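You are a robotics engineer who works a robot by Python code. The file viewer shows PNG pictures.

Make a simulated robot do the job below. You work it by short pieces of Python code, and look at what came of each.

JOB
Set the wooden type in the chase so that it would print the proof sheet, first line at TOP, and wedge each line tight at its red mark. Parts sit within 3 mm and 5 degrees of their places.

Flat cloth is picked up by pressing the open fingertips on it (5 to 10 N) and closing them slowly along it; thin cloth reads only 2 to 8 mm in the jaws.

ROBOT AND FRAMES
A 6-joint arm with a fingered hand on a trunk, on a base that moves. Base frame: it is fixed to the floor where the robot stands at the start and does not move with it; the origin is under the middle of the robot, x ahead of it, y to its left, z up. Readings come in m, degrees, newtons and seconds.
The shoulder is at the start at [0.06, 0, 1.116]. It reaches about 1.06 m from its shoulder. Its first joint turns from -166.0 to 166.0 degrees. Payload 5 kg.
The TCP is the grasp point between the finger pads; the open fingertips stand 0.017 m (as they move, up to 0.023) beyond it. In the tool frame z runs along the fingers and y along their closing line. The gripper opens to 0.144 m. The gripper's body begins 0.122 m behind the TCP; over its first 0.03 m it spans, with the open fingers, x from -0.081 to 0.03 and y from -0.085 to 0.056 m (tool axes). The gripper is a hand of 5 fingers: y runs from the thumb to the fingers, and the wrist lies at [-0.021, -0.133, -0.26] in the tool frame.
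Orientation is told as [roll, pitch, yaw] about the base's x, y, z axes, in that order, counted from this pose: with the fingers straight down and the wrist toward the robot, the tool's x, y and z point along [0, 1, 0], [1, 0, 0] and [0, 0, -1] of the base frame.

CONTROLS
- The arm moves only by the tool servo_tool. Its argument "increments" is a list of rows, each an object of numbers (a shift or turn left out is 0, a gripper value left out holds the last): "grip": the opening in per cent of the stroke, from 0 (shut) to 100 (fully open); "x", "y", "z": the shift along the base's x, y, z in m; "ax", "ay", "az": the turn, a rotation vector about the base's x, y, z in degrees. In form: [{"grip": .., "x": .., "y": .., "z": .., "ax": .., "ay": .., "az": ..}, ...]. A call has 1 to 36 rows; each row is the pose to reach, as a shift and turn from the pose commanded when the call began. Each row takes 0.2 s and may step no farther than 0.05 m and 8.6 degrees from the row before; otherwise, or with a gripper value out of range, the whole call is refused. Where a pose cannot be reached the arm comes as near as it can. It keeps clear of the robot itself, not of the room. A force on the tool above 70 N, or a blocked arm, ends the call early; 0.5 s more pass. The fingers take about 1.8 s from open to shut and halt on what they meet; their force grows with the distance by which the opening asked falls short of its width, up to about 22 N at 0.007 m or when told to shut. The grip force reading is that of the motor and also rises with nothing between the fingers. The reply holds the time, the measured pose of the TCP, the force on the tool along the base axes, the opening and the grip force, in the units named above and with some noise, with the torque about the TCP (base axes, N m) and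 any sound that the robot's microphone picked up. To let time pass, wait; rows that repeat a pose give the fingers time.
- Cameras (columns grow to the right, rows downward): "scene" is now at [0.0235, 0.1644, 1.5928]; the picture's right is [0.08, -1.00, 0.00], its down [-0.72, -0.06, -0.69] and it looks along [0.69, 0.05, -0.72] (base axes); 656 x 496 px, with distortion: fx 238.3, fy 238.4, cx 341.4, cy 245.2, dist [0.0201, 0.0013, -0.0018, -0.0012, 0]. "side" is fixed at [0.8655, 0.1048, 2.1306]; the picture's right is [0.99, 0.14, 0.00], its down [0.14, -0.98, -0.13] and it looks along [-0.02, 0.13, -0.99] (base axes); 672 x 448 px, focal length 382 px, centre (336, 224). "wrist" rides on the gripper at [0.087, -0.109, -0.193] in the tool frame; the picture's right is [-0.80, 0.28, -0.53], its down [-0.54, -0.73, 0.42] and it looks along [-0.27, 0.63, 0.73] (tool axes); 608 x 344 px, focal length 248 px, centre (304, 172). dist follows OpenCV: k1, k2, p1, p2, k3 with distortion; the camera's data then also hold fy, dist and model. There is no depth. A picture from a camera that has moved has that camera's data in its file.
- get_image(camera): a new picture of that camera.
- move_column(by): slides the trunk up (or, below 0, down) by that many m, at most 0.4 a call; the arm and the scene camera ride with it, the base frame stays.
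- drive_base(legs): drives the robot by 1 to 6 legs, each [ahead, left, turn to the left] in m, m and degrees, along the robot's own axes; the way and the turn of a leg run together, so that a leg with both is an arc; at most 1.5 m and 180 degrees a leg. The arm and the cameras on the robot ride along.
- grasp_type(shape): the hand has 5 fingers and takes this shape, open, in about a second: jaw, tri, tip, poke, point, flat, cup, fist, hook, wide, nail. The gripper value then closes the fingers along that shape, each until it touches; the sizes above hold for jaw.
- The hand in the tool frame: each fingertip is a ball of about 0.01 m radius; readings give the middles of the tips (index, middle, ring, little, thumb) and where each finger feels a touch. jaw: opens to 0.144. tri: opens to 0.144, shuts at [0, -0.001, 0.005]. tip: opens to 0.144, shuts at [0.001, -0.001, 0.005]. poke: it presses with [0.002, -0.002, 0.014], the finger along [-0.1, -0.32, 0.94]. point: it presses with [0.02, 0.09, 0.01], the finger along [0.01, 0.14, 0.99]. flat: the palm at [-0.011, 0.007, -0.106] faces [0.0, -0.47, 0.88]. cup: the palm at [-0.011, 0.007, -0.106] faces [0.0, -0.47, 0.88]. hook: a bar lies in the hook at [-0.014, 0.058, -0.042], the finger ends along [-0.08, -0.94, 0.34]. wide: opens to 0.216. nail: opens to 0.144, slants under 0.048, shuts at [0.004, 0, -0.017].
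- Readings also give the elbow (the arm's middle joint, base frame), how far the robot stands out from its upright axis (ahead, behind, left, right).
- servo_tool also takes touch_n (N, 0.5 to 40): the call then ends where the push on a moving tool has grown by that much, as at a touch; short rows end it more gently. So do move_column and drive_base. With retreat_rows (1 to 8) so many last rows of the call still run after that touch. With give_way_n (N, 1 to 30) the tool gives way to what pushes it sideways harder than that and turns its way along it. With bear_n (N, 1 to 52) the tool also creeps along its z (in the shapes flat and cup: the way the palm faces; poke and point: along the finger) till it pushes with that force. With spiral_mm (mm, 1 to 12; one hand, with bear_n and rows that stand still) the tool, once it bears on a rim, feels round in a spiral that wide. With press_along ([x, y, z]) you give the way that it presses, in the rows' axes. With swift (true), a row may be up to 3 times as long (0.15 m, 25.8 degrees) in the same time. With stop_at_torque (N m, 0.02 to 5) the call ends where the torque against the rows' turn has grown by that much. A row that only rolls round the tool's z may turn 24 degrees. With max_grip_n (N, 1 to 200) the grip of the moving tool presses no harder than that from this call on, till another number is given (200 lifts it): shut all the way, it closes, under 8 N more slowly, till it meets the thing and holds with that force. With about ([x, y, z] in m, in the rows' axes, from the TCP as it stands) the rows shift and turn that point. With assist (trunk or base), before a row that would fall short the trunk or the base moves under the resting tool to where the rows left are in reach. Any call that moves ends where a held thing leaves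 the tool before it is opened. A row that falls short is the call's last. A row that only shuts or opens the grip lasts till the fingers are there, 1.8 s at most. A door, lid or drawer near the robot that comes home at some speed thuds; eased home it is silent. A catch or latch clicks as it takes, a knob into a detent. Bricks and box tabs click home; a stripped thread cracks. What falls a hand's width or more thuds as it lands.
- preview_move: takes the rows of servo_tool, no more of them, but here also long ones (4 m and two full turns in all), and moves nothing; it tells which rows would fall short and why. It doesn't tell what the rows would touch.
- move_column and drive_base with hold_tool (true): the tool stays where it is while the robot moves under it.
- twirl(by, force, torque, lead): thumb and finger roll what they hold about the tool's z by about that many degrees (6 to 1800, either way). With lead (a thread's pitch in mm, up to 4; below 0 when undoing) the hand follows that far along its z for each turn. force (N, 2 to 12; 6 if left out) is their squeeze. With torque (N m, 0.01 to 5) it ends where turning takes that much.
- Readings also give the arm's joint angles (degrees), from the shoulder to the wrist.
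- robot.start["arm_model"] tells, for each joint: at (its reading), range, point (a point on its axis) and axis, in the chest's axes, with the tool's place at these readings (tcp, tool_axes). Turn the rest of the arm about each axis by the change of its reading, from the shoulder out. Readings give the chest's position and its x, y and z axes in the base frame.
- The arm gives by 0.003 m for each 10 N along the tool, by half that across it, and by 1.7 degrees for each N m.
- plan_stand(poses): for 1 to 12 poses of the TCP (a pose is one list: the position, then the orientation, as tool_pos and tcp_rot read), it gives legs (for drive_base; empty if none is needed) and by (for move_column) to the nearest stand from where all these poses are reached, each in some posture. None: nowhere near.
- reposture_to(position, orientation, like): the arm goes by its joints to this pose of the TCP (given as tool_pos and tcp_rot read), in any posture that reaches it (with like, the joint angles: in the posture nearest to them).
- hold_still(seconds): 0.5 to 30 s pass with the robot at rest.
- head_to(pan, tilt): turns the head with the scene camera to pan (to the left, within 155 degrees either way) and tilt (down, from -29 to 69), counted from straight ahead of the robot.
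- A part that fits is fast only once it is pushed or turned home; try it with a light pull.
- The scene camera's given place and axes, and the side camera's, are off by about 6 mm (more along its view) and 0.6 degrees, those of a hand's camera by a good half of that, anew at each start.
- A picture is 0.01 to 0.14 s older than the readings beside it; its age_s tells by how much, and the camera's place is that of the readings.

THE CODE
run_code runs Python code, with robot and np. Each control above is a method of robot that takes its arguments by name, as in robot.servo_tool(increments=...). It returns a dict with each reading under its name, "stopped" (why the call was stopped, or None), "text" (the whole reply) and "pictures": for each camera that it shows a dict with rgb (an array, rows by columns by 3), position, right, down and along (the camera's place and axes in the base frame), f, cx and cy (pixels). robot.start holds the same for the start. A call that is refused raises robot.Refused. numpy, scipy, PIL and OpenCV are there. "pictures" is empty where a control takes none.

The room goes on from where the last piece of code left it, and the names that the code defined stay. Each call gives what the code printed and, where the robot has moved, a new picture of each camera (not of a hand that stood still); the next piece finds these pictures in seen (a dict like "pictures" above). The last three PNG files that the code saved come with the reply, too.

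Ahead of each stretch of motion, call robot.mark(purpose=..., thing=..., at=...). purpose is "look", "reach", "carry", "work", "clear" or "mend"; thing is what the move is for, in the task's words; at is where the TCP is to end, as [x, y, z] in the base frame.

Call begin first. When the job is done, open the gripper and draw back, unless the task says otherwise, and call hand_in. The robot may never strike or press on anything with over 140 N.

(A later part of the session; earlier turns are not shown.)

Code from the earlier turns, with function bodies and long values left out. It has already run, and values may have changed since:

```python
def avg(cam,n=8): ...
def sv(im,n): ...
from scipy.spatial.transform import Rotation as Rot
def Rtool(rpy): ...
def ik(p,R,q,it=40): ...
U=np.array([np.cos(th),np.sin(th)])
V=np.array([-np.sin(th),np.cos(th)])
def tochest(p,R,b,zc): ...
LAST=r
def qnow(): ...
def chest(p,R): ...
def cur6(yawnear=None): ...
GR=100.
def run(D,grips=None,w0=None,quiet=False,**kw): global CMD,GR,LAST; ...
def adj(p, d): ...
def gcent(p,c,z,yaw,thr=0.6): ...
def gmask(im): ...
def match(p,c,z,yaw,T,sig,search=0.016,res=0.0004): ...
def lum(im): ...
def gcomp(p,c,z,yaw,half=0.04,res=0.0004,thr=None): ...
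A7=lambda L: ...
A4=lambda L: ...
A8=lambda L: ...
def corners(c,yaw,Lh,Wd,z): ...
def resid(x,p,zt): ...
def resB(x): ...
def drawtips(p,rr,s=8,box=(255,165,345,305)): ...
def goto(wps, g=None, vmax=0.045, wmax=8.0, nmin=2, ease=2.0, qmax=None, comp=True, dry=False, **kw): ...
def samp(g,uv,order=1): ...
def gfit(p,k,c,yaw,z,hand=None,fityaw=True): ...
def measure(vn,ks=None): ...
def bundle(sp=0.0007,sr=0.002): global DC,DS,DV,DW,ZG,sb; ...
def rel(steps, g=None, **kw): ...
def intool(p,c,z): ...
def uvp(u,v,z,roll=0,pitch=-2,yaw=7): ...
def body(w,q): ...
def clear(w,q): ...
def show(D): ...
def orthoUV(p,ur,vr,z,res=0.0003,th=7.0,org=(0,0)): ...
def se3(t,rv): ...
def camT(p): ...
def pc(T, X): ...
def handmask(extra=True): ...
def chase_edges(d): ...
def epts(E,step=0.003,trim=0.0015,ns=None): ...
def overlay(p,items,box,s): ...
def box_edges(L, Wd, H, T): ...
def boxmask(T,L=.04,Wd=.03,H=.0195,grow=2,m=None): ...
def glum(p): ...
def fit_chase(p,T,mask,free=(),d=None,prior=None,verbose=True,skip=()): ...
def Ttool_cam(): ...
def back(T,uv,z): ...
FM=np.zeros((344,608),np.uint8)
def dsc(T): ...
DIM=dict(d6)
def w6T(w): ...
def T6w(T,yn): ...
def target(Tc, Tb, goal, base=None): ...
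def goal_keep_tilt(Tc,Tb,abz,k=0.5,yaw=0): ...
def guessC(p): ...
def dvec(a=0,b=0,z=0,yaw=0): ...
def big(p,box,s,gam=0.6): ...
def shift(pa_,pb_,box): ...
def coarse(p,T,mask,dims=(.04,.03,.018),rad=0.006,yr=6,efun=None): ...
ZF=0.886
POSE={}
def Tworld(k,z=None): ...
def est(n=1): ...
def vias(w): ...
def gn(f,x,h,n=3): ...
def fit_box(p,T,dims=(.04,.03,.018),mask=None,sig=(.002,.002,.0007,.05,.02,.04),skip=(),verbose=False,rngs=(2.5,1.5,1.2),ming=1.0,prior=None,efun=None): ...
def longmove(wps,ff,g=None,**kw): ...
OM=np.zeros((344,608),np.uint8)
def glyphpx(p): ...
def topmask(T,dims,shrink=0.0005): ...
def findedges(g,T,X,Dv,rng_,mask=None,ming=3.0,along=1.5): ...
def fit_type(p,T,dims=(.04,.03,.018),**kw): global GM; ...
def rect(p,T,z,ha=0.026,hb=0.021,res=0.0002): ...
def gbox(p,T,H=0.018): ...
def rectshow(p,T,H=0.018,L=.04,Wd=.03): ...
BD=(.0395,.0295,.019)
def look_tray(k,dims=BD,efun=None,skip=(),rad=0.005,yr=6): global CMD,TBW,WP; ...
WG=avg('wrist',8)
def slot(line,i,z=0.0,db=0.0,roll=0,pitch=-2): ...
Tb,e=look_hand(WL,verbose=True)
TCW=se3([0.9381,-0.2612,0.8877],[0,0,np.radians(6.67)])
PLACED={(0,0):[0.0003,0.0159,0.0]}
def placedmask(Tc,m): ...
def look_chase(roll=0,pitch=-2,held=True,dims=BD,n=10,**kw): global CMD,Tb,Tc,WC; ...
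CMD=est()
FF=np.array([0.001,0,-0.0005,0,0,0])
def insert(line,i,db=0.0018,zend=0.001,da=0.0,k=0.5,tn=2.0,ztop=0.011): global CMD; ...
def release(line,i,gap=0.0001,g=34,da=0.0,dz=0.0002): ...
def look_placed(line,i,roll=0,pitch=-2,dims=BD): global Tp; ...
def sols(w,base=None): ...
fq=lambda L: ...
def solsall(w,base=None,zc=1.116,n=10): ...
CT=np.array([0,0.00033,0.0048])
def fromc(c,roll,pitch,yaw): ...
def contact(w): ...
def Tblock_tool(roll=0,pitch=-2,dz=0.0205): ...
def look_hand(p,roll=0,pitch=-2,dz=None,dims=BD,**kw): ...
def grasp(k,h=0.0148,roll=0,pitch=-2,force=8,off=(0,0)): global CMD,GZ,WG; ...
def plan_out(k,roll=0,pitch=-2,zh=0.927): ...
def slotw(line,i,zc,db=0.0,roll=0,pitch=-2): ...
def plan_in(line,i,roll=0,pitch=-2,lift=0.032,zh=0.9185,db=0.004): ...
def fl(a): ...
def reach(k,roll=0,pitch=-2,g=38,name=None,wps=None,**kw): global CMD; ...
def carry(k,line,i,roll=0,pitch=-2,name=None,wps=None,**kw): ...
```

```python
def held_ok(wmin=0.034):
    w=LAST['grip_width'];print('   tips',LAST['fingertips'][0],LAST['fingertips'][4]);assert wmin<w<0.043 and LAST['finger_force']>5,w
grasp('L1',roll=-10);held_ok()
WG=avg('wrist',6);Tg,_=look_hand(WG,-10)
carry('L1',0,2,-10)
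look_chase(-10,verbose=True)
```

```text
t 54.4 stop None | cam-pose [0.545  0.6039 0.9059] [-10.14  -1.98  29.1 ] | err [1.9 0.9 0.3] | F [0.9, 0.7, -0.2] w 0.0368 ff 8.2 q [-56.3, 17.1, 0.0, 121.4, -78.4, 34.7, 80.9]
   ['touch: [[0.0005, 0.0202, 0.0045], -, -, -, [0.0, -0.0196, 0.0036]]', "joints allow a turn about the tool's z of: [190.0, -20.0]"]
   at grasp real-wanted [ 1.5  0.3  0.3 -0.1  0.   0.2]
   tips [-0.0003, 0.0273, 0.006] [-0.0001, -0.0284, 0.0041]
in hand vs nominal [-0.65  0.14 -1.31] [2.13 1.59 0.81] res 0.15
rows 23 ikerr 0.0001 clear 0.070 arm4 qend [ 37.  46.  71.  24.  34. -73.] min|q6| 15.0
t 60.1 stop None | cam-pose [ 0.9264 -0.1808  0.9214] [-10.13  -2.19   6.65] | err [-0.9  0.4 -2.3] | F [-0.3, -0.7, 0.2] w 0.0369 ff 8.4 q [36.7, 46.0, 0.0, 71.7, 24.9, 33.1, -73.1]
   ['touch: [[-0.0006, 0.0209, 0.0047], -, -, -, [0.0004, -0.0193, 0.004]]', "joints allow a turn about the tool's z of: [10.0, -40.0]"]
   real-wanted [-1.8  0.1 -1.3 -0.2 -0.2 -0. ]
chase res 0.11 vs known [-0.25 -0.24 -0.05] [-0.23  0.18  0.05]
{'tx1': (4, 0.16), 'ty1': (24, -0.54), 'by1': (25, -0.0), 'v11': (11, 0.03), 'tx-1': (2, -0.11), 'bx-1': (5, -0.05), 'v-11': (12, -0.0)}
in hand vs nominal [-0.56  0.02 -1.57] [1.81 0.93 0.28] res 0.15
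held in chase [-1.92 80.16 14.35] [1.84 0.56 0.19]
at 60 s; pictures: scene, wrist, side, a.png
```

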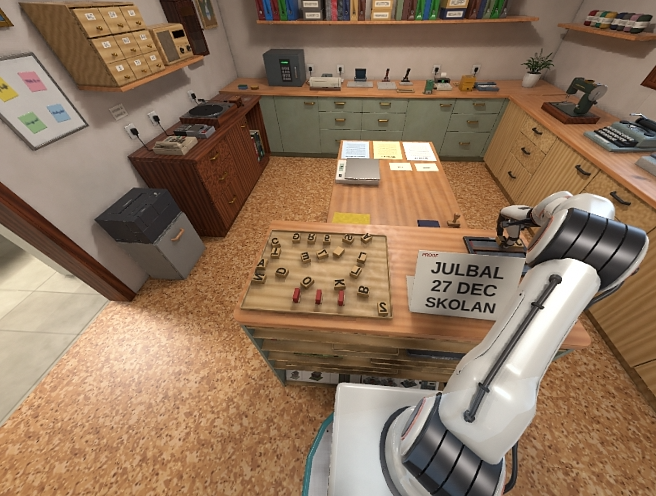

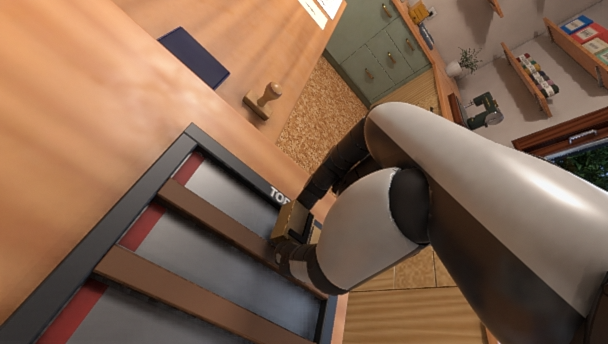

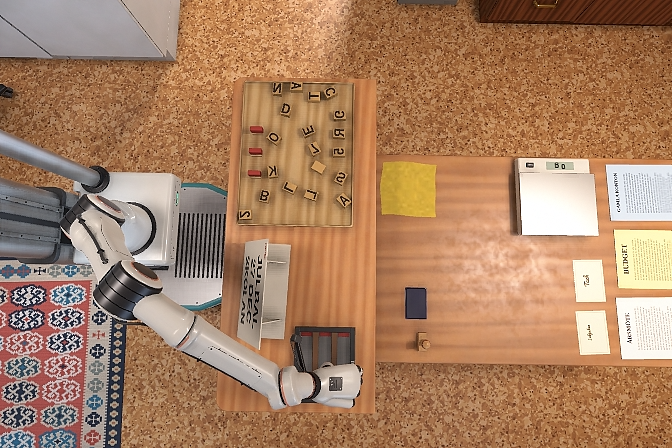

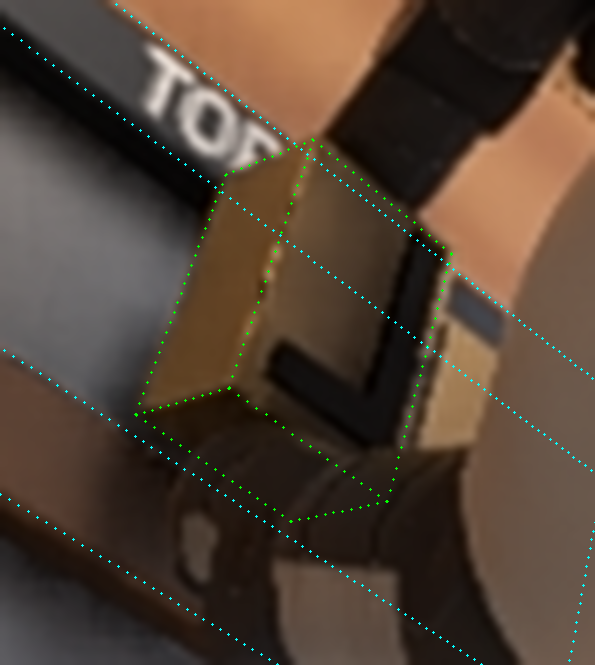

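```python
def look_hand(p,roll=0,pitch=-2,dz=None,dims=BD,**kw):
    dz=GZ-ZF-0.001 if dz is None else dz
    f=LAST['fingertips'];am=0.7*((f[0][1]+f[4][1])/2-0.00055)
    Tn=Ttool_cam()@Tblock_tool(roll,pitch,dz)
    T,e=fit_type(p,Tn@se3([am,0,0],[0,0,0]),dims,mask=FM,sig=(.00045,.002,.0006,.015,.01,.04),**kw)
    print('in hand vs nominal',*dsc(np.linalg.inv(Tn)@T),'res',round(e,2),'tips %.1f'%(am*1e3));return T,e
def insert(line,i,db=0.0018,zc=0.0165,da=0.0,k=0.5,tn=2.0,ztop=0.011):
    # goes down until the thumb meets the strip; zc is the lowest height of the pinch over the chase floor
    global CMD
    cur=(np.linalg.inv(Tc)@Tb)[:3,3];b0=(PLACED[line,i-1][1]+0.03 if i else 0.015)+db
    hc=(np.linalg.inv(Tc)@Ttool_cam()@np.r_[CT,1])[2];zend=cur[2]-(hc-zc)
    t=target(Tc,Tb,goal_keep_tilt(Tc,Tb,[-0.058*line+da,b0,cur[2]],k));d=t-CMD;print('   shift',np.round(d*[1e3,1e3,1e3,1,1,1],1))
    ztop=min(ztop,cur[2]-0.002)
    zs=[cur[2]-(cur[2]-ztop)*0.2,cur[2]-(cur[2]-ztop)*0.6,ztop]+list(np.arange(ztop-0.0015,zend-0.0014,-0.0015))
    fr=[0.7,1,1]+[1]*20
    D=[CMD+d*f+[0,0,z-cur[2],0,0,0] for z,f in zip(zs,fr)]
    return run(np.array(D),touch_n=tn)
def pinch_h(): return (np.linalg.inv(Tc)@Ttool_cam()@np.r_[CT,1])[:3]*1e3
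look_chase(-10)
rr=insert(0,2);Wprev=WC
look_chase(-10);print('pinch',pinch_h(),shift(Wprev,WC,(286,212,308,240)))
```

```text
chase res 0.11 vs known [-0.25 -0.25 -0.04] [-0.24  0.18  0.05]
in hand vs nominal [-1.16  0.43 -0.7 ] [ 1.37  0.82 -0.07] res 0.18 tips -0.6
held in chase [-2.52 80.58 15.21] [ 1.41  0.45 -0.17]
   shift [ 2.7 -2.3 -0.  -0.7 -0.2  0.2]
t 62.6 stop stopped in row 10: the force on the tool changed by as much as was asked; the commanded pose now lies on the row's line, as far along as the tool got | cam-pose [ 0.9307 -0.183   0.9132] [-10.61  -2.13   6.69] | err [1.5 0.4 6. ] | F [0.8, -1.2, 1.9] w 0.0349 ff 7.9 q [36.5, 47.2, 0.0, 70.9, 24.8, 32.3, -72.9]
   ['touch: [[-0.0001, 0.0195, 0.0054], -, -, -, [0.0014, -0.023, 0.0077]]', "joints allow a turn about the tool's z of: [10.0, -40.0]", "stopped in row 10: the force on the tool changed by as much as was asked; the commanded pose now lies on the row's line, as far along as the tool got"]
chase res 0.11 vs known [ 0.46  0.04 -0.55] [-0.28  0.1   0.02]
in hand vs nominal [-1.45 -0.09 -0.68] [1.07 0.57 0.94] res 0.17 tips -0.9
held in chase [ 0.66 77.6   6.85] [0.7  0.39 0.88]
pinch [ 2.0693 77.7789 21.4682] [0.4582 0.9547]
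at 63 s; pictures: scene, wrist, side, a.png
```

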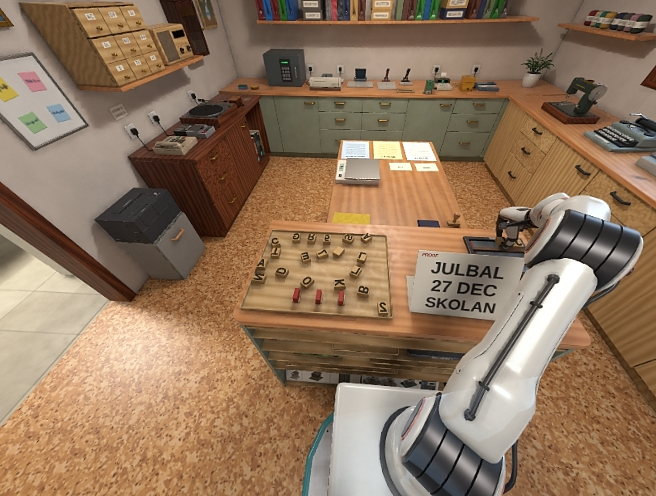

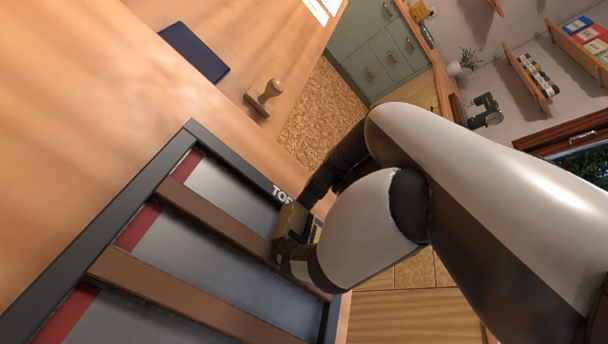

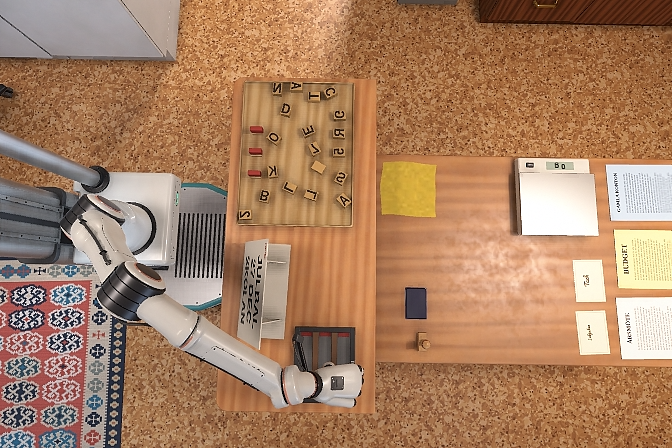

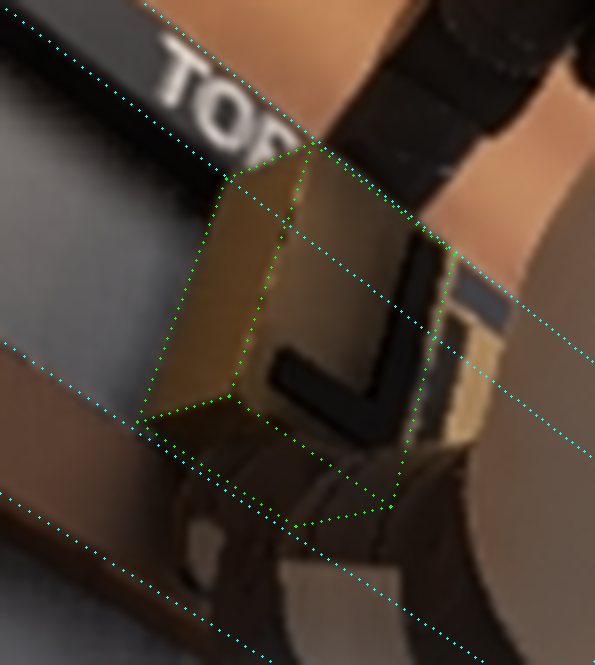

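```python
def release(line,i,gap=0.0,g=34,da=0.0,dz=0.0002,ka=0.8):
    cur=(np.linalg.inv(Tc)@Tb)[:3,3];b0=(PLACED[line,i-1][1]+0.03 if i else 0.015)+gap
    s_=min(0,b0-cur[1]);a=-ka*(cur[0]+0.058*line);a=float(np.clip(a,-.001,.001));print('   slide %.1f, across %.1f'%(s_*1e3,a*1e3))
    return rel([dvec(a,s_*.6,dz),dvec(a,s_,dz),dvec(a+da,s_,dz)],g=[0,0,g])
rr=release(0,2)
look_placed(0,2,-10)
```

```text
slide -1.6, across -0.5
t 64.4 stop None | cam-pose [ 0.9303 -0.1842  0.9136] [-10.54  -2.2    6.62] | err [-0.4  0.1  0.5] | F [-0.5, -0.3, -0.3] w 0.0491 ff 0.0 q [36.6, 47.1, 0.0, 71.0, 25.1, 32.3, -73.2]
   ["joints allow a turn about the tool's z of: [10.0, -40.0]"]
chase res 0.10 vs known [ 0.02 -0.61 -0.72] [-0.04 -0.11  0.03]
{'tx1': (2, -0.9), 'ty1': (17, -0.17), 'by1': (21, -0.07), 'v11': (12, 0.42), 'tx-1': (2, 0.14), 'v-11': (9, -0.33)}
placed 0 2 [ 1.38 75.53 -0.29] [ 0.02 -0.07  0.09] res 0.54
at 64 s; pictures: scene, wrist, side, a.png
```

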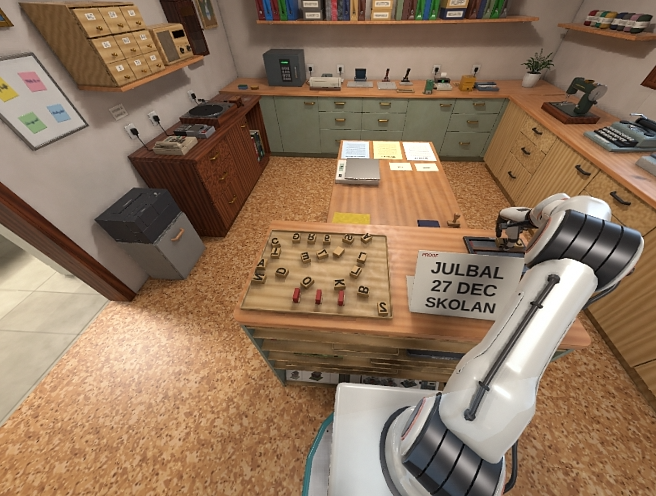

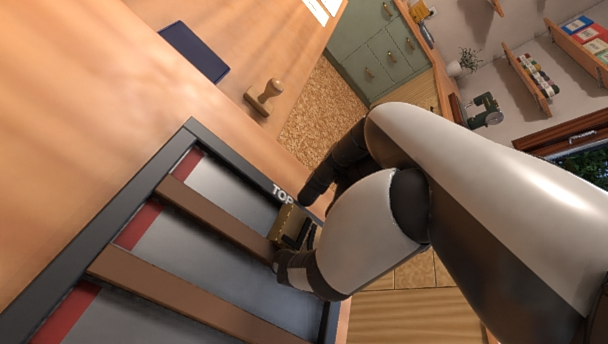

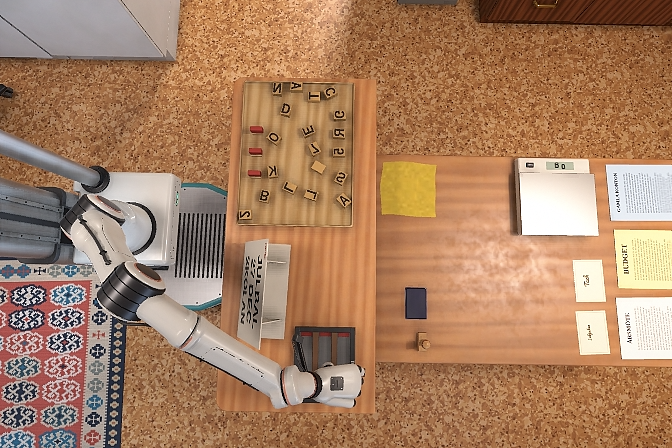

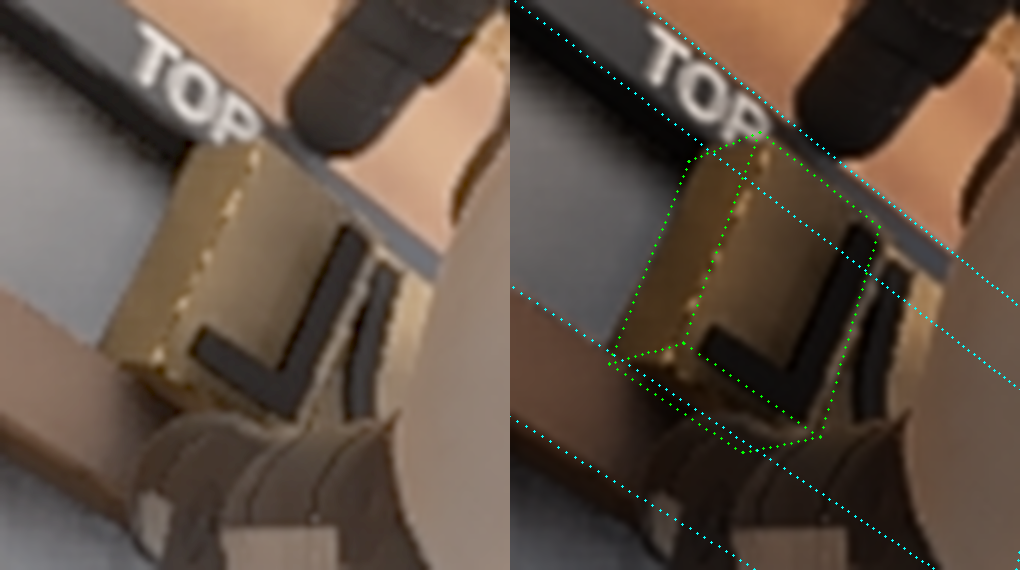

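```python
WC=avg('wrist',20)
best=[]
for pt in(-8,-12,-15):
    T0=Tc@se3([0.0,0.0765,-0.001+0.02*np.sin(np.radians(-pt))],[0,np.radians(pt),0])
    Tp,e=fit_type(WC,T0,BD,mask=OM,sig=(.002,.002,.0007,.03,.1,.04),skip=('bx-1','ty-1'),verbose=True);print(dsc(np.linalg.inv(Tc)@Tp),e);best.append((e,Tp))
Tp=min(best,key=lambda a:a[0])[1];Q=np.linalg.inv(Tc)@Tp
for nm,x in dict(farbot=[.02,0,0],nearbot=[-.02,0,0],fartop=[.02,0,.019],neartop=[-.02,0,.019]).items(): print(nm,(Q@np.r_[x,1])[:3]*1e3)
for j in(0,4): print('tip',(np.linalg.inv(Tc)@Ttool_cam()@np.r_[LAST['fingertips'][j],1])[:3]*1e3)
sv(np.hstack([big(WC,(255,185,325,265),9),overlay(WC,[(Tp,box_edges(*BD,Tp),(0,255,0)),(Tc,chase_edges(DIM),(0,255,255))],(255,185,325,265),9)]),'a.png')
```

```text
{'ty1': (26, 0.16), 'by1': (26, 0.0), 'v11': (12, -0.05), 'tx-1': (9, -0.25), 'v-11': (11, 0.0)}
(array([ 3.12, 76.81,  2.32]), array([ -0.11, -15.06,   2.54])) 0.26287712008478564
{'ty1': (26, 0.27), 'by1': (26, -0.01), 'v11': (12, -0.04), 'tx-1': (8, -0.23), 'v-11': (11, -0.02)}
(array([ 2.3 , 77.39,  3.52]), array([ -0.24, -14.78,   2.01])) 0.3235079139361464
{'ty1': (26, 0.26), 'by1': (26, -0.03), 'v11': (12, -0.08), 'tx-1': (8, -0.18), 'v-11': (12, -0.01)}
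(array([ 1.67, 77.84,  4.41]), array([ -0.38, -14.62,   1.67])) 0.34446013320140256
farbot [22.4105 77.6635  7.521 ]
nearbot [-16.1771  75.9511  -2.8744]
fartop [17.476  77.4796 25.8681]
neartop [-21.1116  75.7673  15.4727]
tip [35.4976 76.8737 21.8015]
tip [-34.9941  77.3838  20.3312]
at 64 s; pictures: a.png
```

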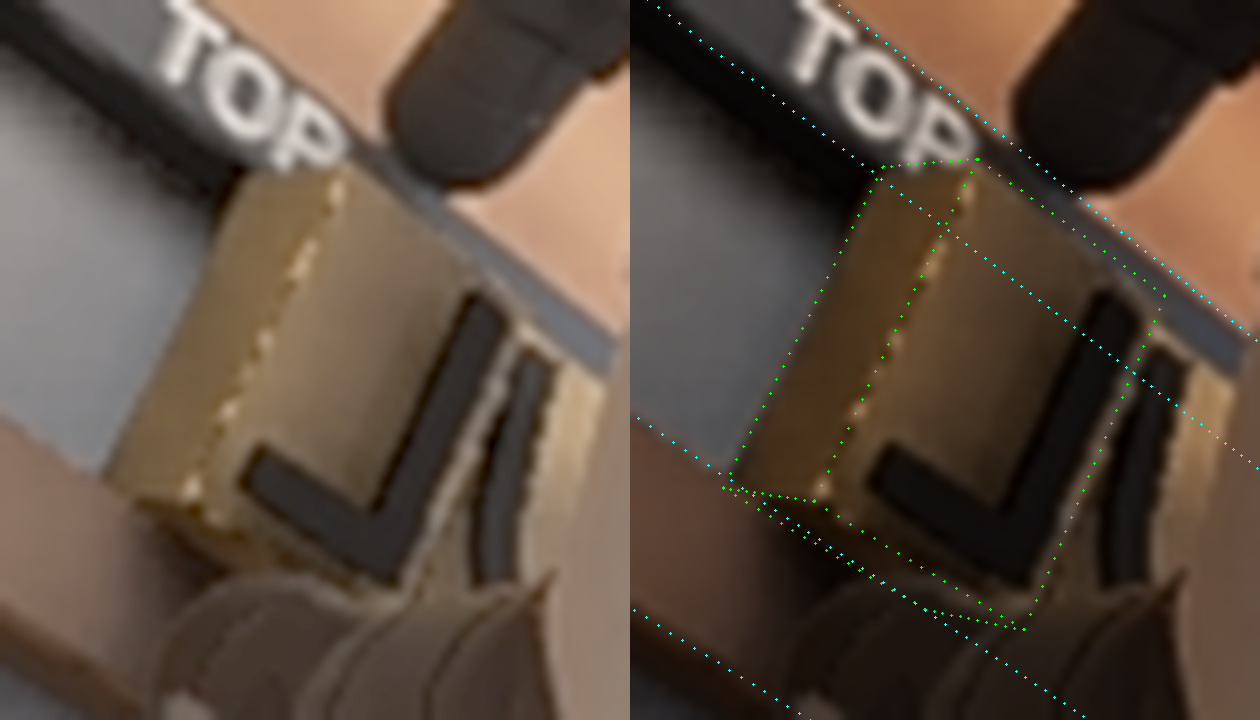

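```python
robot.mark(purpose='mend',thing='type L',at=fl(CMD+dvec(-0.004,0,0.001)))
rr=rel([dvec(a,0,0.001) for a in(-0.003,-0.006,-0.008,-0.009,-0.010,-0.0105,-0.007,-0.004)],touch_n=1.5,retreat_rows=2)
look_placed(0,2,-10)
```

```text
t 66.5 stop None | cam-pose [ 0.9254 -0.1849  0.9127] [-10.62  -2.1    6.67] | err [-0.5 -0.3 -1.3] | F [0.9, -0.9, 0.3] w 0.0477 ff 0.0 q [36.9, 46.7, 0.0, 71.8, 25.6, 32.2, -73.9]
   ["joints allow a turn about the tool's z of: [10.0, -40.0]"]
chase res 0.12 vs known [-0.11 -0.37 -1.07] [-0.13 -0.04  0.08]
{'tx1': (1, 0.91), 'ty1': (16, -0.04), 'by1': (23, -0.12), 'v11': (11, 0.36), 'tx-1': (3, -0.11), 'v-11': (8, -0.17)}
placed 0 2 [ 1.06 75.7  -0.72] [-0.01  0.03  1.29] res 0.44
at 66 s; pictures: scene, wrist, side, a.png
```

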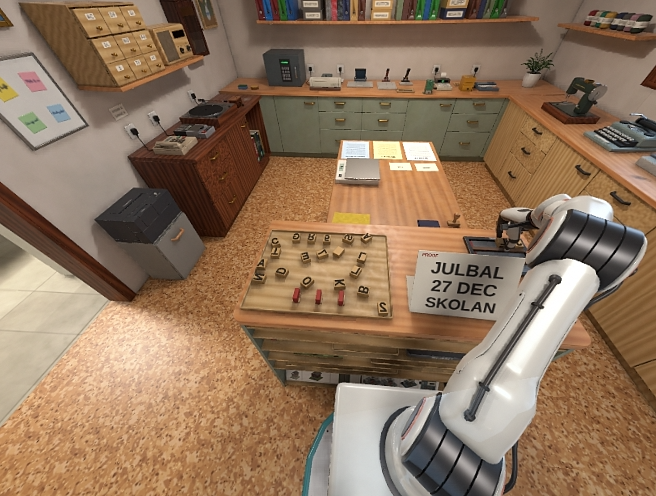

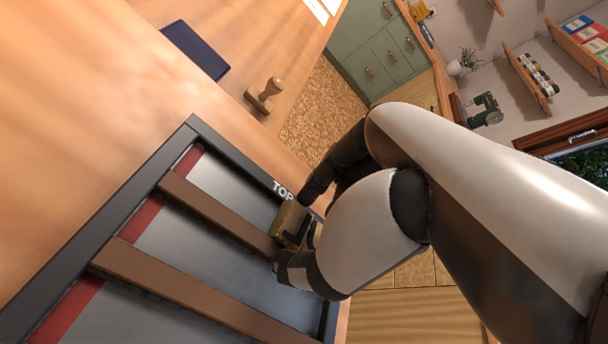

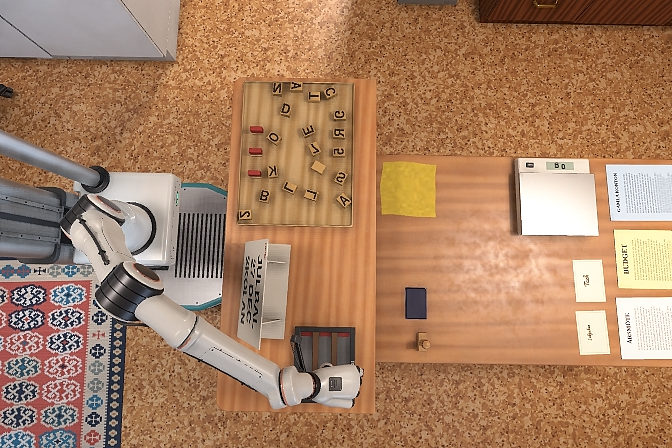

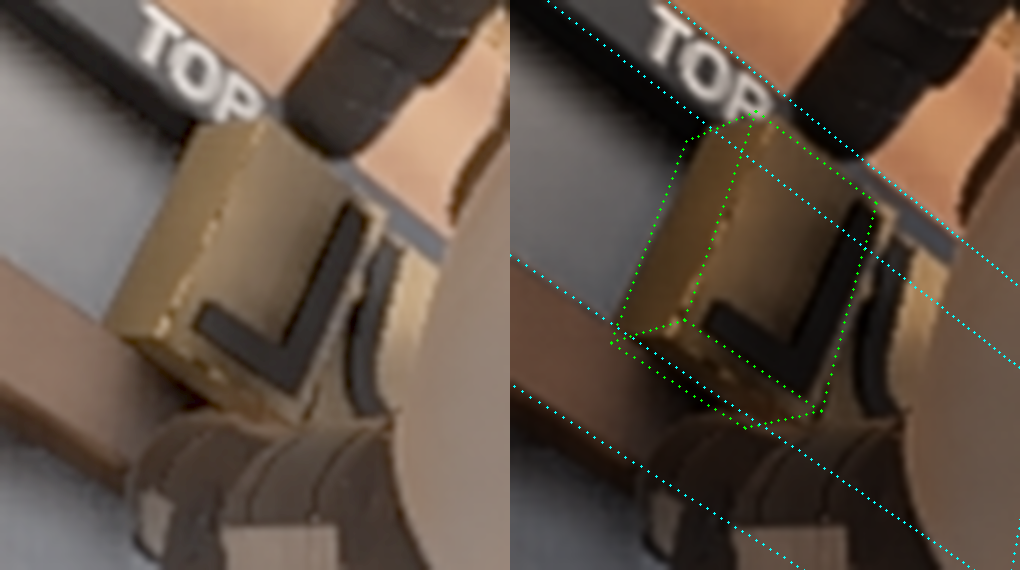

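```python
def tilted(line,b,pt=-14,a=0.0025,z=0.003):
    global Tp,WC
    WC=avg('wrist',20)
    T0=Tc@se3([a-0.058*line,b,z],[0,np.radians(pt),0])
    Tp,e=fit_type(WC,T0,BD,mask=OM,sig=(.002,.002,.0003,.03,.1,.04),skip=('bx-1',),verbose=True);Q=np.linalg.inv(Tc)@Tp;print(dsc(Q),e)
    for nm,x in dict(farbot=[.02,0,0],nearbot=[-.02,0,0],fartop=[.02,0,.019],neartop=[-.02,0,.019]).items(): print(nm,(Q@np.r_[x,1])[:3]*1e3)
    for j in(0,4): print('tip',(np.linalg.inv(Tc)@Ttool_cam()@np.r_[LAST['fingertips'][j],1])[:3]*1e3)
    sv(np.hstack([big(WC,(255,185,325,265),9),overlay(WC,[(Tp,box_edges(*BD,Tp),(0,255,0)),(Tc,chase_edges(DIM),(0,255,255))],(255,185,325,265),9)]),'a.png')
tilted(0,0.077)
```

```text
{'ty1': (24, 0.06), 'by1': (26, 0.01), 'v11': (12, -0.08), 'tx-1': (13, -0.1), 'ty-1': (1, 1.34), 'v-11': (12, -0.04)}
(array([ 2.38, 76.87,  2.93]), array([ -0.88, -14.03,   2.42])) 0.16814907925047956
farbot [21.7705 77.6867  7.7728]
nearbot [-17.0024  76.0508  -1.9221]
fartop [17.1578 77.7831 26.2041]
neartop [-21.615   76.1472  16.5093]
tip [31.4079 75.7883 21.976 ]
tip [-39.0833  76.3295  20.4907]
at 66 s; pictures: a.png
```

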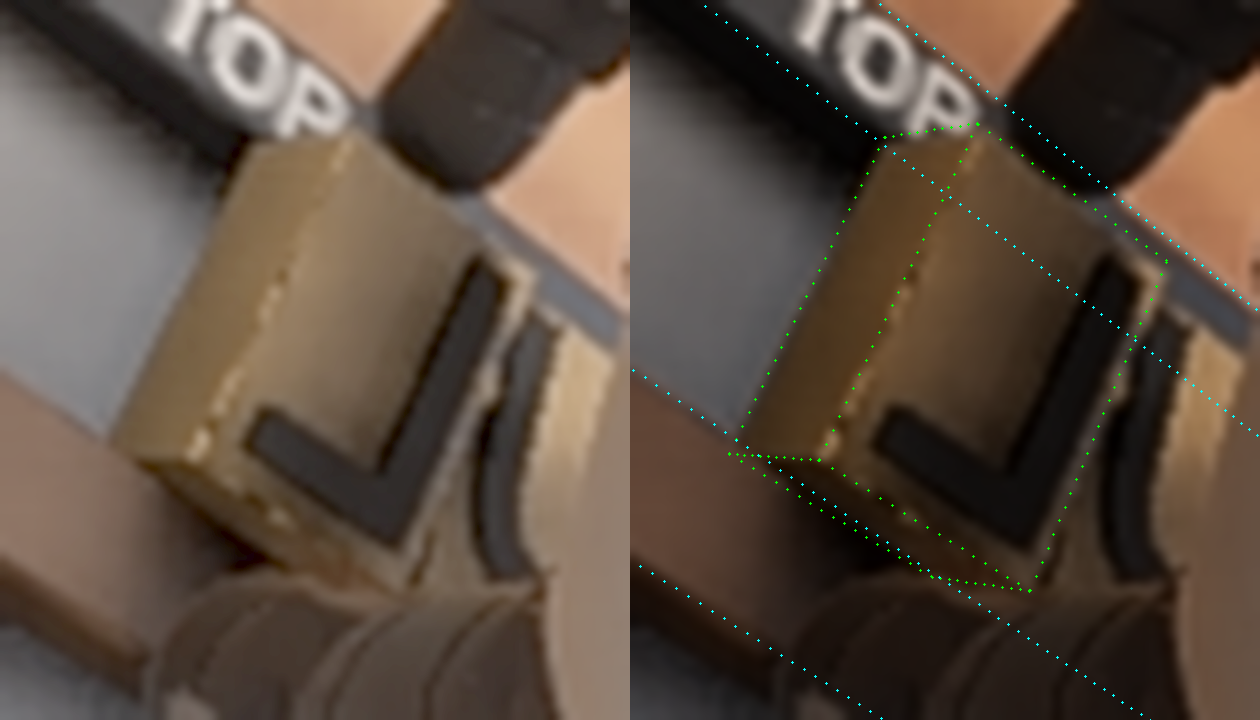

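```python
rr=rel([dvec(a,0,0.0) for a in(-0.003,-0.0045,-0.0055,-0.0065,-0.0075,-0.0085,-0.009,-0.009,-0.006,-0.003)],touch_n=1.5,retreat_rows=2)
look_placed(0,2,-10)
```

```text
t 69.0 stop None | cam-pose [ 0.9256 -0.1838  0.913 ] [-10.6   -2.07   6.7 ] | err [2.8 2.  0.4] | F [-0.7, 0.2, -0.4] w 0.0471 ff 0.0 q [36.8, 46.6, 0.0, 71.9, 25.7, 32.1, -73.9]
   ["joints allow a turn about the tool's z of: [10.0, -40.0]", 'a touch in row 6; it went on from row 9']
chase res 0.12 vs known [ 0.11  0.38 -1.14] [-0.09 -0.06  0.1 ]
{'ty1': (23, -0.41), 'by1': (25, 0.07), 'v11': (7, 0.34), 'tx-1': (3, -0.0), 'v-11': (10, -0.14)}
placed 0 2 [ 0.79 75.54 -0.65] [ 0.03 -0.03 -1.15] res 0.45
at 69 s; pictures: scene, wrist, side, a.png
```

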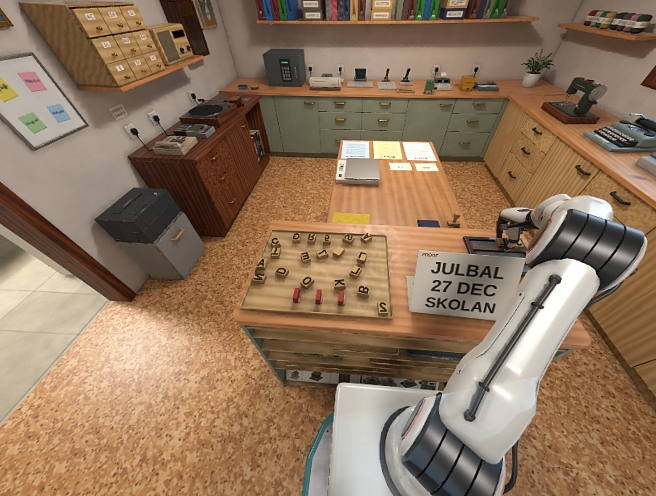

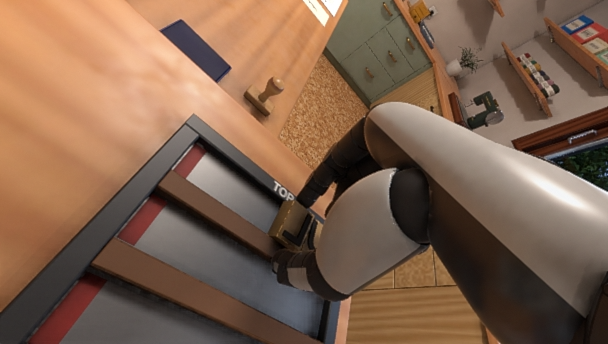

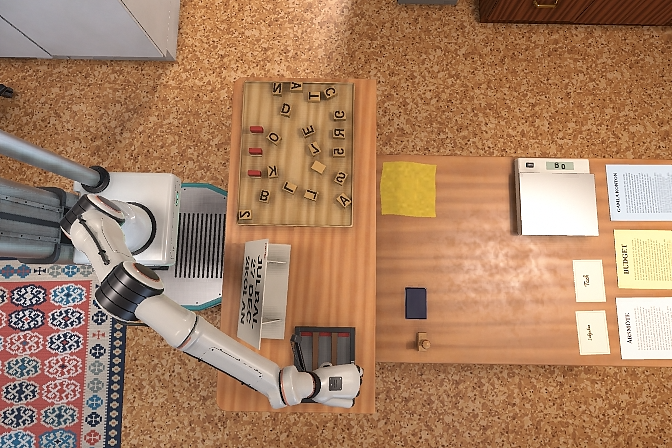

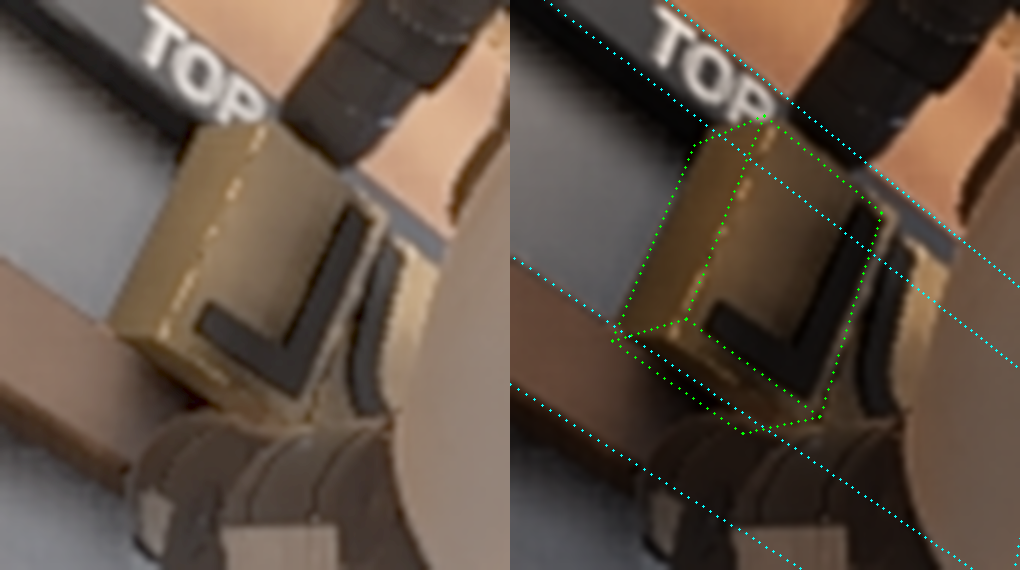

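```python
tilted(0,0.077)
tip=(np.linalg.inv(Tc)@Ttool_cam()@np.r_[LAST['fingertips'][0],1])[:3];ed=(np.linalg.inv(Tc)@Tp@np.r_[.02,0,.019,1])[:3]
path=[(0.013,0.004),(0.009,0.0095),(0.0055,0.0095),(0.005,0.008),(0.0045,0.0065),(0.004,0.005),(0.0035,0.0035),(0.003,0.002),(0.003,0.002)]
rr=rel([dvec(ed[0]+a-tip[0],ed[1]-tip[1],ed[2]+z-tip[2]) for a,z in path],touch_n=8)
look_placed(0,2,-10)
```

```text
{'ty1': (25, 0.06), 'by1': (26, -0.03), 'v11': (12, -0.01), 'tx-1': (13, 0.08), 'v-11': (12, 0.1)}
(array([ 2.45, 77.1 ,  2.97]), array([ -1.19, -14.96,   2.2 ])) 0.13913962331389676
farbot [21.7625 77.8374  8.1278]
nearbot [-16.8539  76.3565  -2.1959]
fartop [16.8483 78.0437 26.4801]
neartop [-21.7681  76.5629  16.1564]
tip [29.9805 76.9366 21.2553]
tip [-39.0372  77.0842  20.541 ]
t 71.2 stop None | cam-pose [ 0.9155 -0.1849  0.9229] [-10.66  -2.14   6.66] | err [-0.1 -0.9  3. ] | F [1.0, 0.6, 0.4] w 0.0494 ff 0.1 q [37.4, 44.5, 0.0, 74.4, 26.7, 32.0, -75.3]
   ["joints allow a turn about the tool's z of: [10.0, -50.0]"]
chase res 0.10 vs known [0.2  0.18 0.33] [-0.07  0.05  0.08]
{'tx1': (2, -0.03), 'ty1': (25, 0.04), 'by1': (26, -0.11), 'v11': (12, 0.11), 'tx-1': (14, 0.18), 'v-11': (10, -0.0)}
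placed 0 2 [ 0.45 76.45 -0.86] [-0.   -0.02  0.33] res 0.18
at 71 s; pictures: scene, wrist, side, a.png
```

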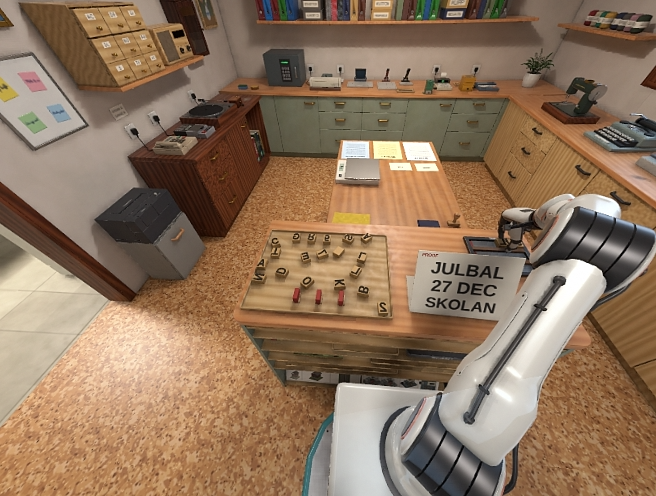

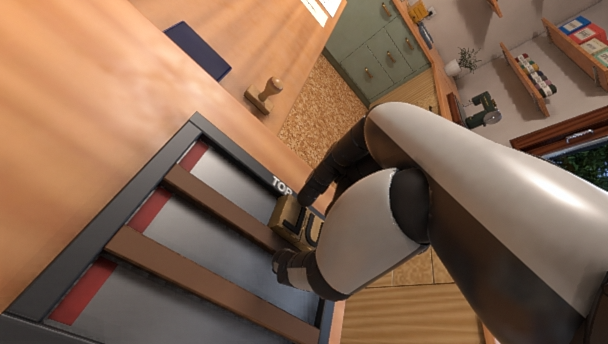

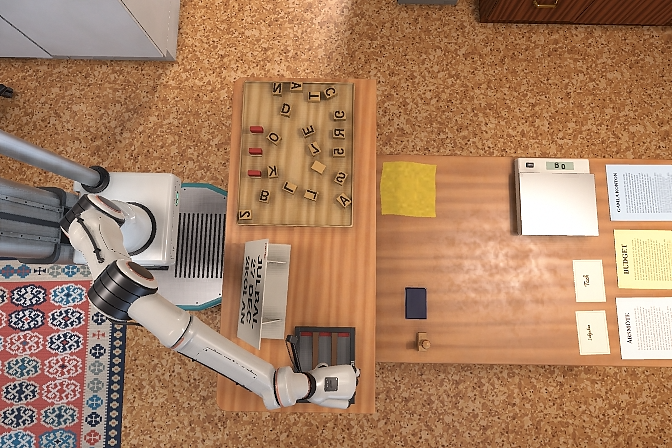

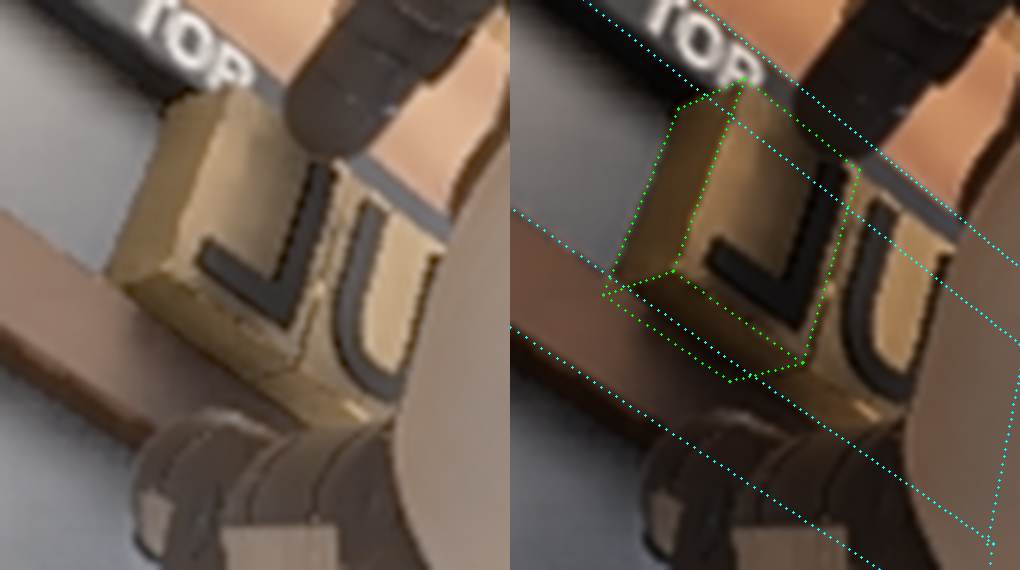

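```python
PLACED[0,2]=[0.0004,0.0763,0.0]
def look_hand(p,roll=0,pitch=-2,dz=None,dims=BD,**kw):
    dz=GZ-ZF-0.001 if dz is None else dz
    f=LAST['fingertips'];am=0.7*((f[0][1]+f[4][1])/2-0.00055)
    Tn=Ttool_cam()@Tblock_tool(roll,pitch,dz)
    T,e=fit_type(p,Tn@se3([am,0,0],[0,0,0]),dims,mask=FM,sig=(.0005,.002,.0006,.008,.006,.014),**kw)
    print('in hand vs nominal',*dsc(np.linalg.inv(Tn)@T),'res',round(e,2),'tips %.1f'%(am*1e3));return T,e
TOE=4.0;RIM=0.0075
def carry(k,line,i,roll=0,pitch=-2,name=None,wps=None,**kw):
    robot.mark(purpose='carry',thing=name or 'type '+k[0],at=fl(slotw(line,i,.907,0,roll,pitch)))
    if wps is None:
        wps=plan_in(line,i,roll,pitch+TOE,zh=0.9195);wps[-1]=wps[-1]+dvec(-0.0005);wps[-2]=wps[-2]+dvec(-0.0005)
    longmove(wps,FF,**kw)
def toe_in(line,i,db=0.002,start=-0.0006,travel=0.0036,depth=0.0015,tn=1.5):
    Q=np.linalg.inv(Tc)@Tb;e=Rot.from_matrix(Q[:3,:3]).as_euler('xyz');b0=(PLACED[line,i-1][1]+0.03 if i else 0.015)+db
    G=np.eye(4);G[:3,:3]=Rot.from_euler('xyz',[e[0]*.6,e[1],0]).as_matrix()
    G[:3,3]=[-0.058*line+start,b0,RIM-depth+0.02*np.sin(e[1])]
    d=target(Tc,Tb,G)-CMD;print('   shift',np.round(d*[1e3,1e3,1e3,1,1,1],1))
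    D=[CMD+d*np.r_[a,a,b_,a,a,a] for a,b_ in((.7,.25),(1,.6),(1,.88),(1,1))]
    D+=[CMD+d+dvec(a) for a in np.arange(0.0006,travel+1e-6,0.00075)]
    return run(np.array(D),touch_n=tn)
def about(w,pt,dp):
    # turn pose w by dp degrees of pitch about the world point pt
    w2=w.copy();w2[4]+=dp;Rd=Rtool(w2[3:])@Rtool(w[3:]).T;w2[:3]=pt+Rd@(w[:3]-pt);return w2
def heel_down(level=2.0,down=0.004,tn=2.0,da=-0.0002):
    Tw=w6T(CMD)@np.linalg.inv(Ttool_cam())@Tb;pt=(Tw@np.r_[.02,0,0,1])[:3];n=int(round(down/0.001))
    D=[about(CMD,pt,-level*min(1,(j+1)/3))+dvec(da,0,-0.001*(j+1)*0.5 if j<2 else -0.001*j) for j in range(n+1)]
    return run(np.array(D),touch_n=tn)
CMD=est()
reach('B',0)
look_tray('B')
```

```text
rows 23 ikerr 0.0001 clear 0.039 fing qend [-33.  21. 110. -56.  94. 118.] min|q6| 19.0
t 77.0 stop None | cam-pose [0.6048 0.3306 0.9308] [ -0.05  -2.36 -92.91] | err [ 0.5  0.2 -0.5] | F [0.6, 0.0, 0.1] w 0.0534 ff 0.0 q [-32.5, 21.4, 0.0, 110.6, -56.7, 93.8, 117.6]
   ["joints allow a turn about the tool's z of: [100.0, -100.0]"]
   real-wanted [ 1.9  0.1 -0.7 -0.  -0.4  0.3]
B seen at [  0.6034   0.3283 -93.8401] change [ 0.1 -1.6 -0.6] res 0.38 glyph (array([ 0.4, -1.3]), array([34., 27.]), np.float32(-2.56), np.float32(0.3))
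at 77 s; pictures: scene, wrist, side, a.png
```

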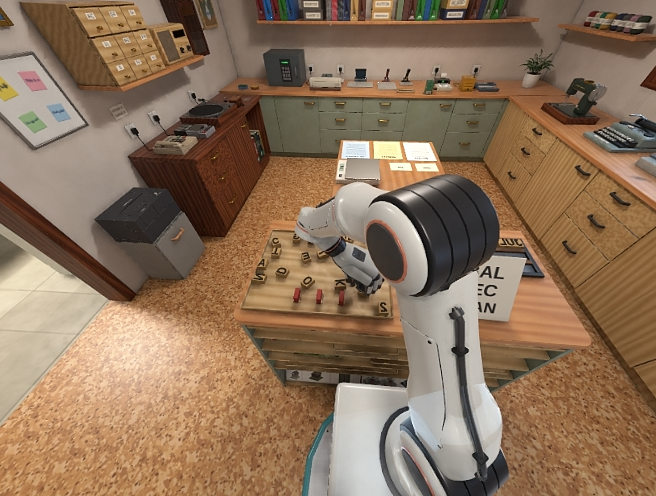

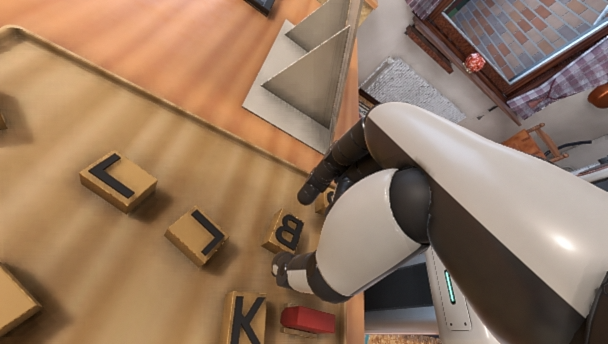

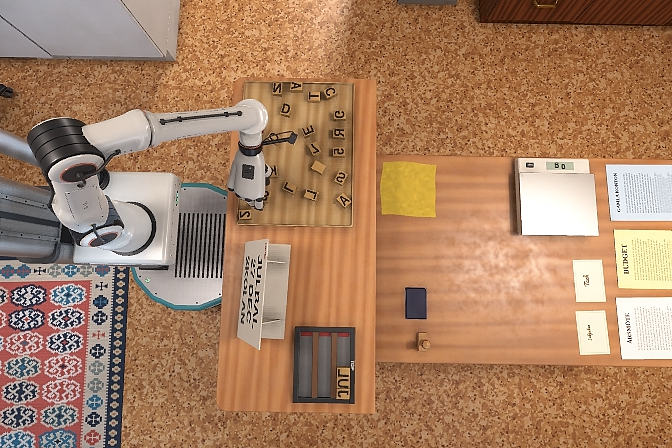

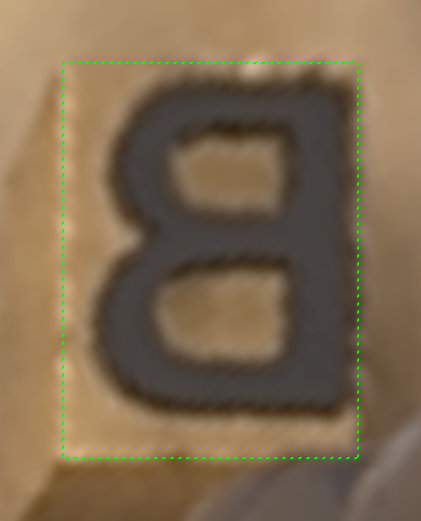

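```python
POSE['B'][2]-=0.6;WB=WP;WB_est=CMD.copy()
grasp('B',h=0.0154);held_ok(0.033)
WG=avg('wrist',6);Tg,_=look_hand(WG,0)
carry('B',0,3,0)
look_chase(0,verbose=True)
```

```text
t 79.5 stop None | cam-pose [0.603  0.3282 0.9053] [ -0.29  -2.13 -94.78] | err [-0.4 -0.9 -0.9] | F [-0.3, 0.7, 0.3] w 0.0352 ff 7.5 q [-32.0, 24.0, 0.0, 110.9, -54.8, 90.8, 121.0]
   ['touch: [[0.0003, 0.0189, 0.0062], -, -, -, [0.0, -0.0213, 0.0041]]', "joints allow a turn about the tool's z of: [90.0, -110.0]"]
   at grasp real-wanted [-0.3 -0.9 -1.4 -0.2 -0.1 -0.3]
   tips [-0.0006, 0.0259, 0.0053] [0.0, -0.0305, 0.0033]
in hand vs nominal [-2.46 -0.23 -0.14] [ 0.5  -0.2   0.51] res 0.31 tips -2.0
rows 23 ikerr 0.0001 clear 0.040 fing qend [ 37.  50.  63.  18.  49. -68.] min|q6| 23.0
t 85.3 stop None | cam-pose [ 0.9242 -0.153   0.9241] [-0.09  2.23  6.91] | err [ 0.5 -0.7 -0.7] | F [-0.3, 0.3, 0.1] w 0.0344 ff 8.0 q [36.9, 50.2, 0.0, 62.4, 17.4, 49.5, -68.3]
   ['touch: [[-0.0002, 0.0191, 0.0059], -, -, -, [0.0002, -0.0202, 0.0038]]', "joints allow a turn about the tool's z of: [110.0, -30.0]"]
   real-wanted [-0.6 -1.  -0.1 -0.2  0.3  0.3]
chase res 0.12 vs known [ 0.41  0.15 -0.23] [-0.21  0.38  0.12]
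{'tx1': (1, -0.74), 'ty1': (26, -0.14), 'by1': (24, -0.22), 'v11': (12, 0.2), 'tx-1': (2, -0.24), 'ty-1': (4, 0.49), 'bx-1': (3, 0.39), 'v-11': (12, -0.14)}
in hand vs nominal [-2.56  0.49 -0.47] [0.16 0.12 1.81] res 0.21 tips -2.0
held in chase [ -5.11 108.95  18.3 ] [0.32 4.   1.94]
at 85 s; pictures: scene, wrist, side, a.png
```

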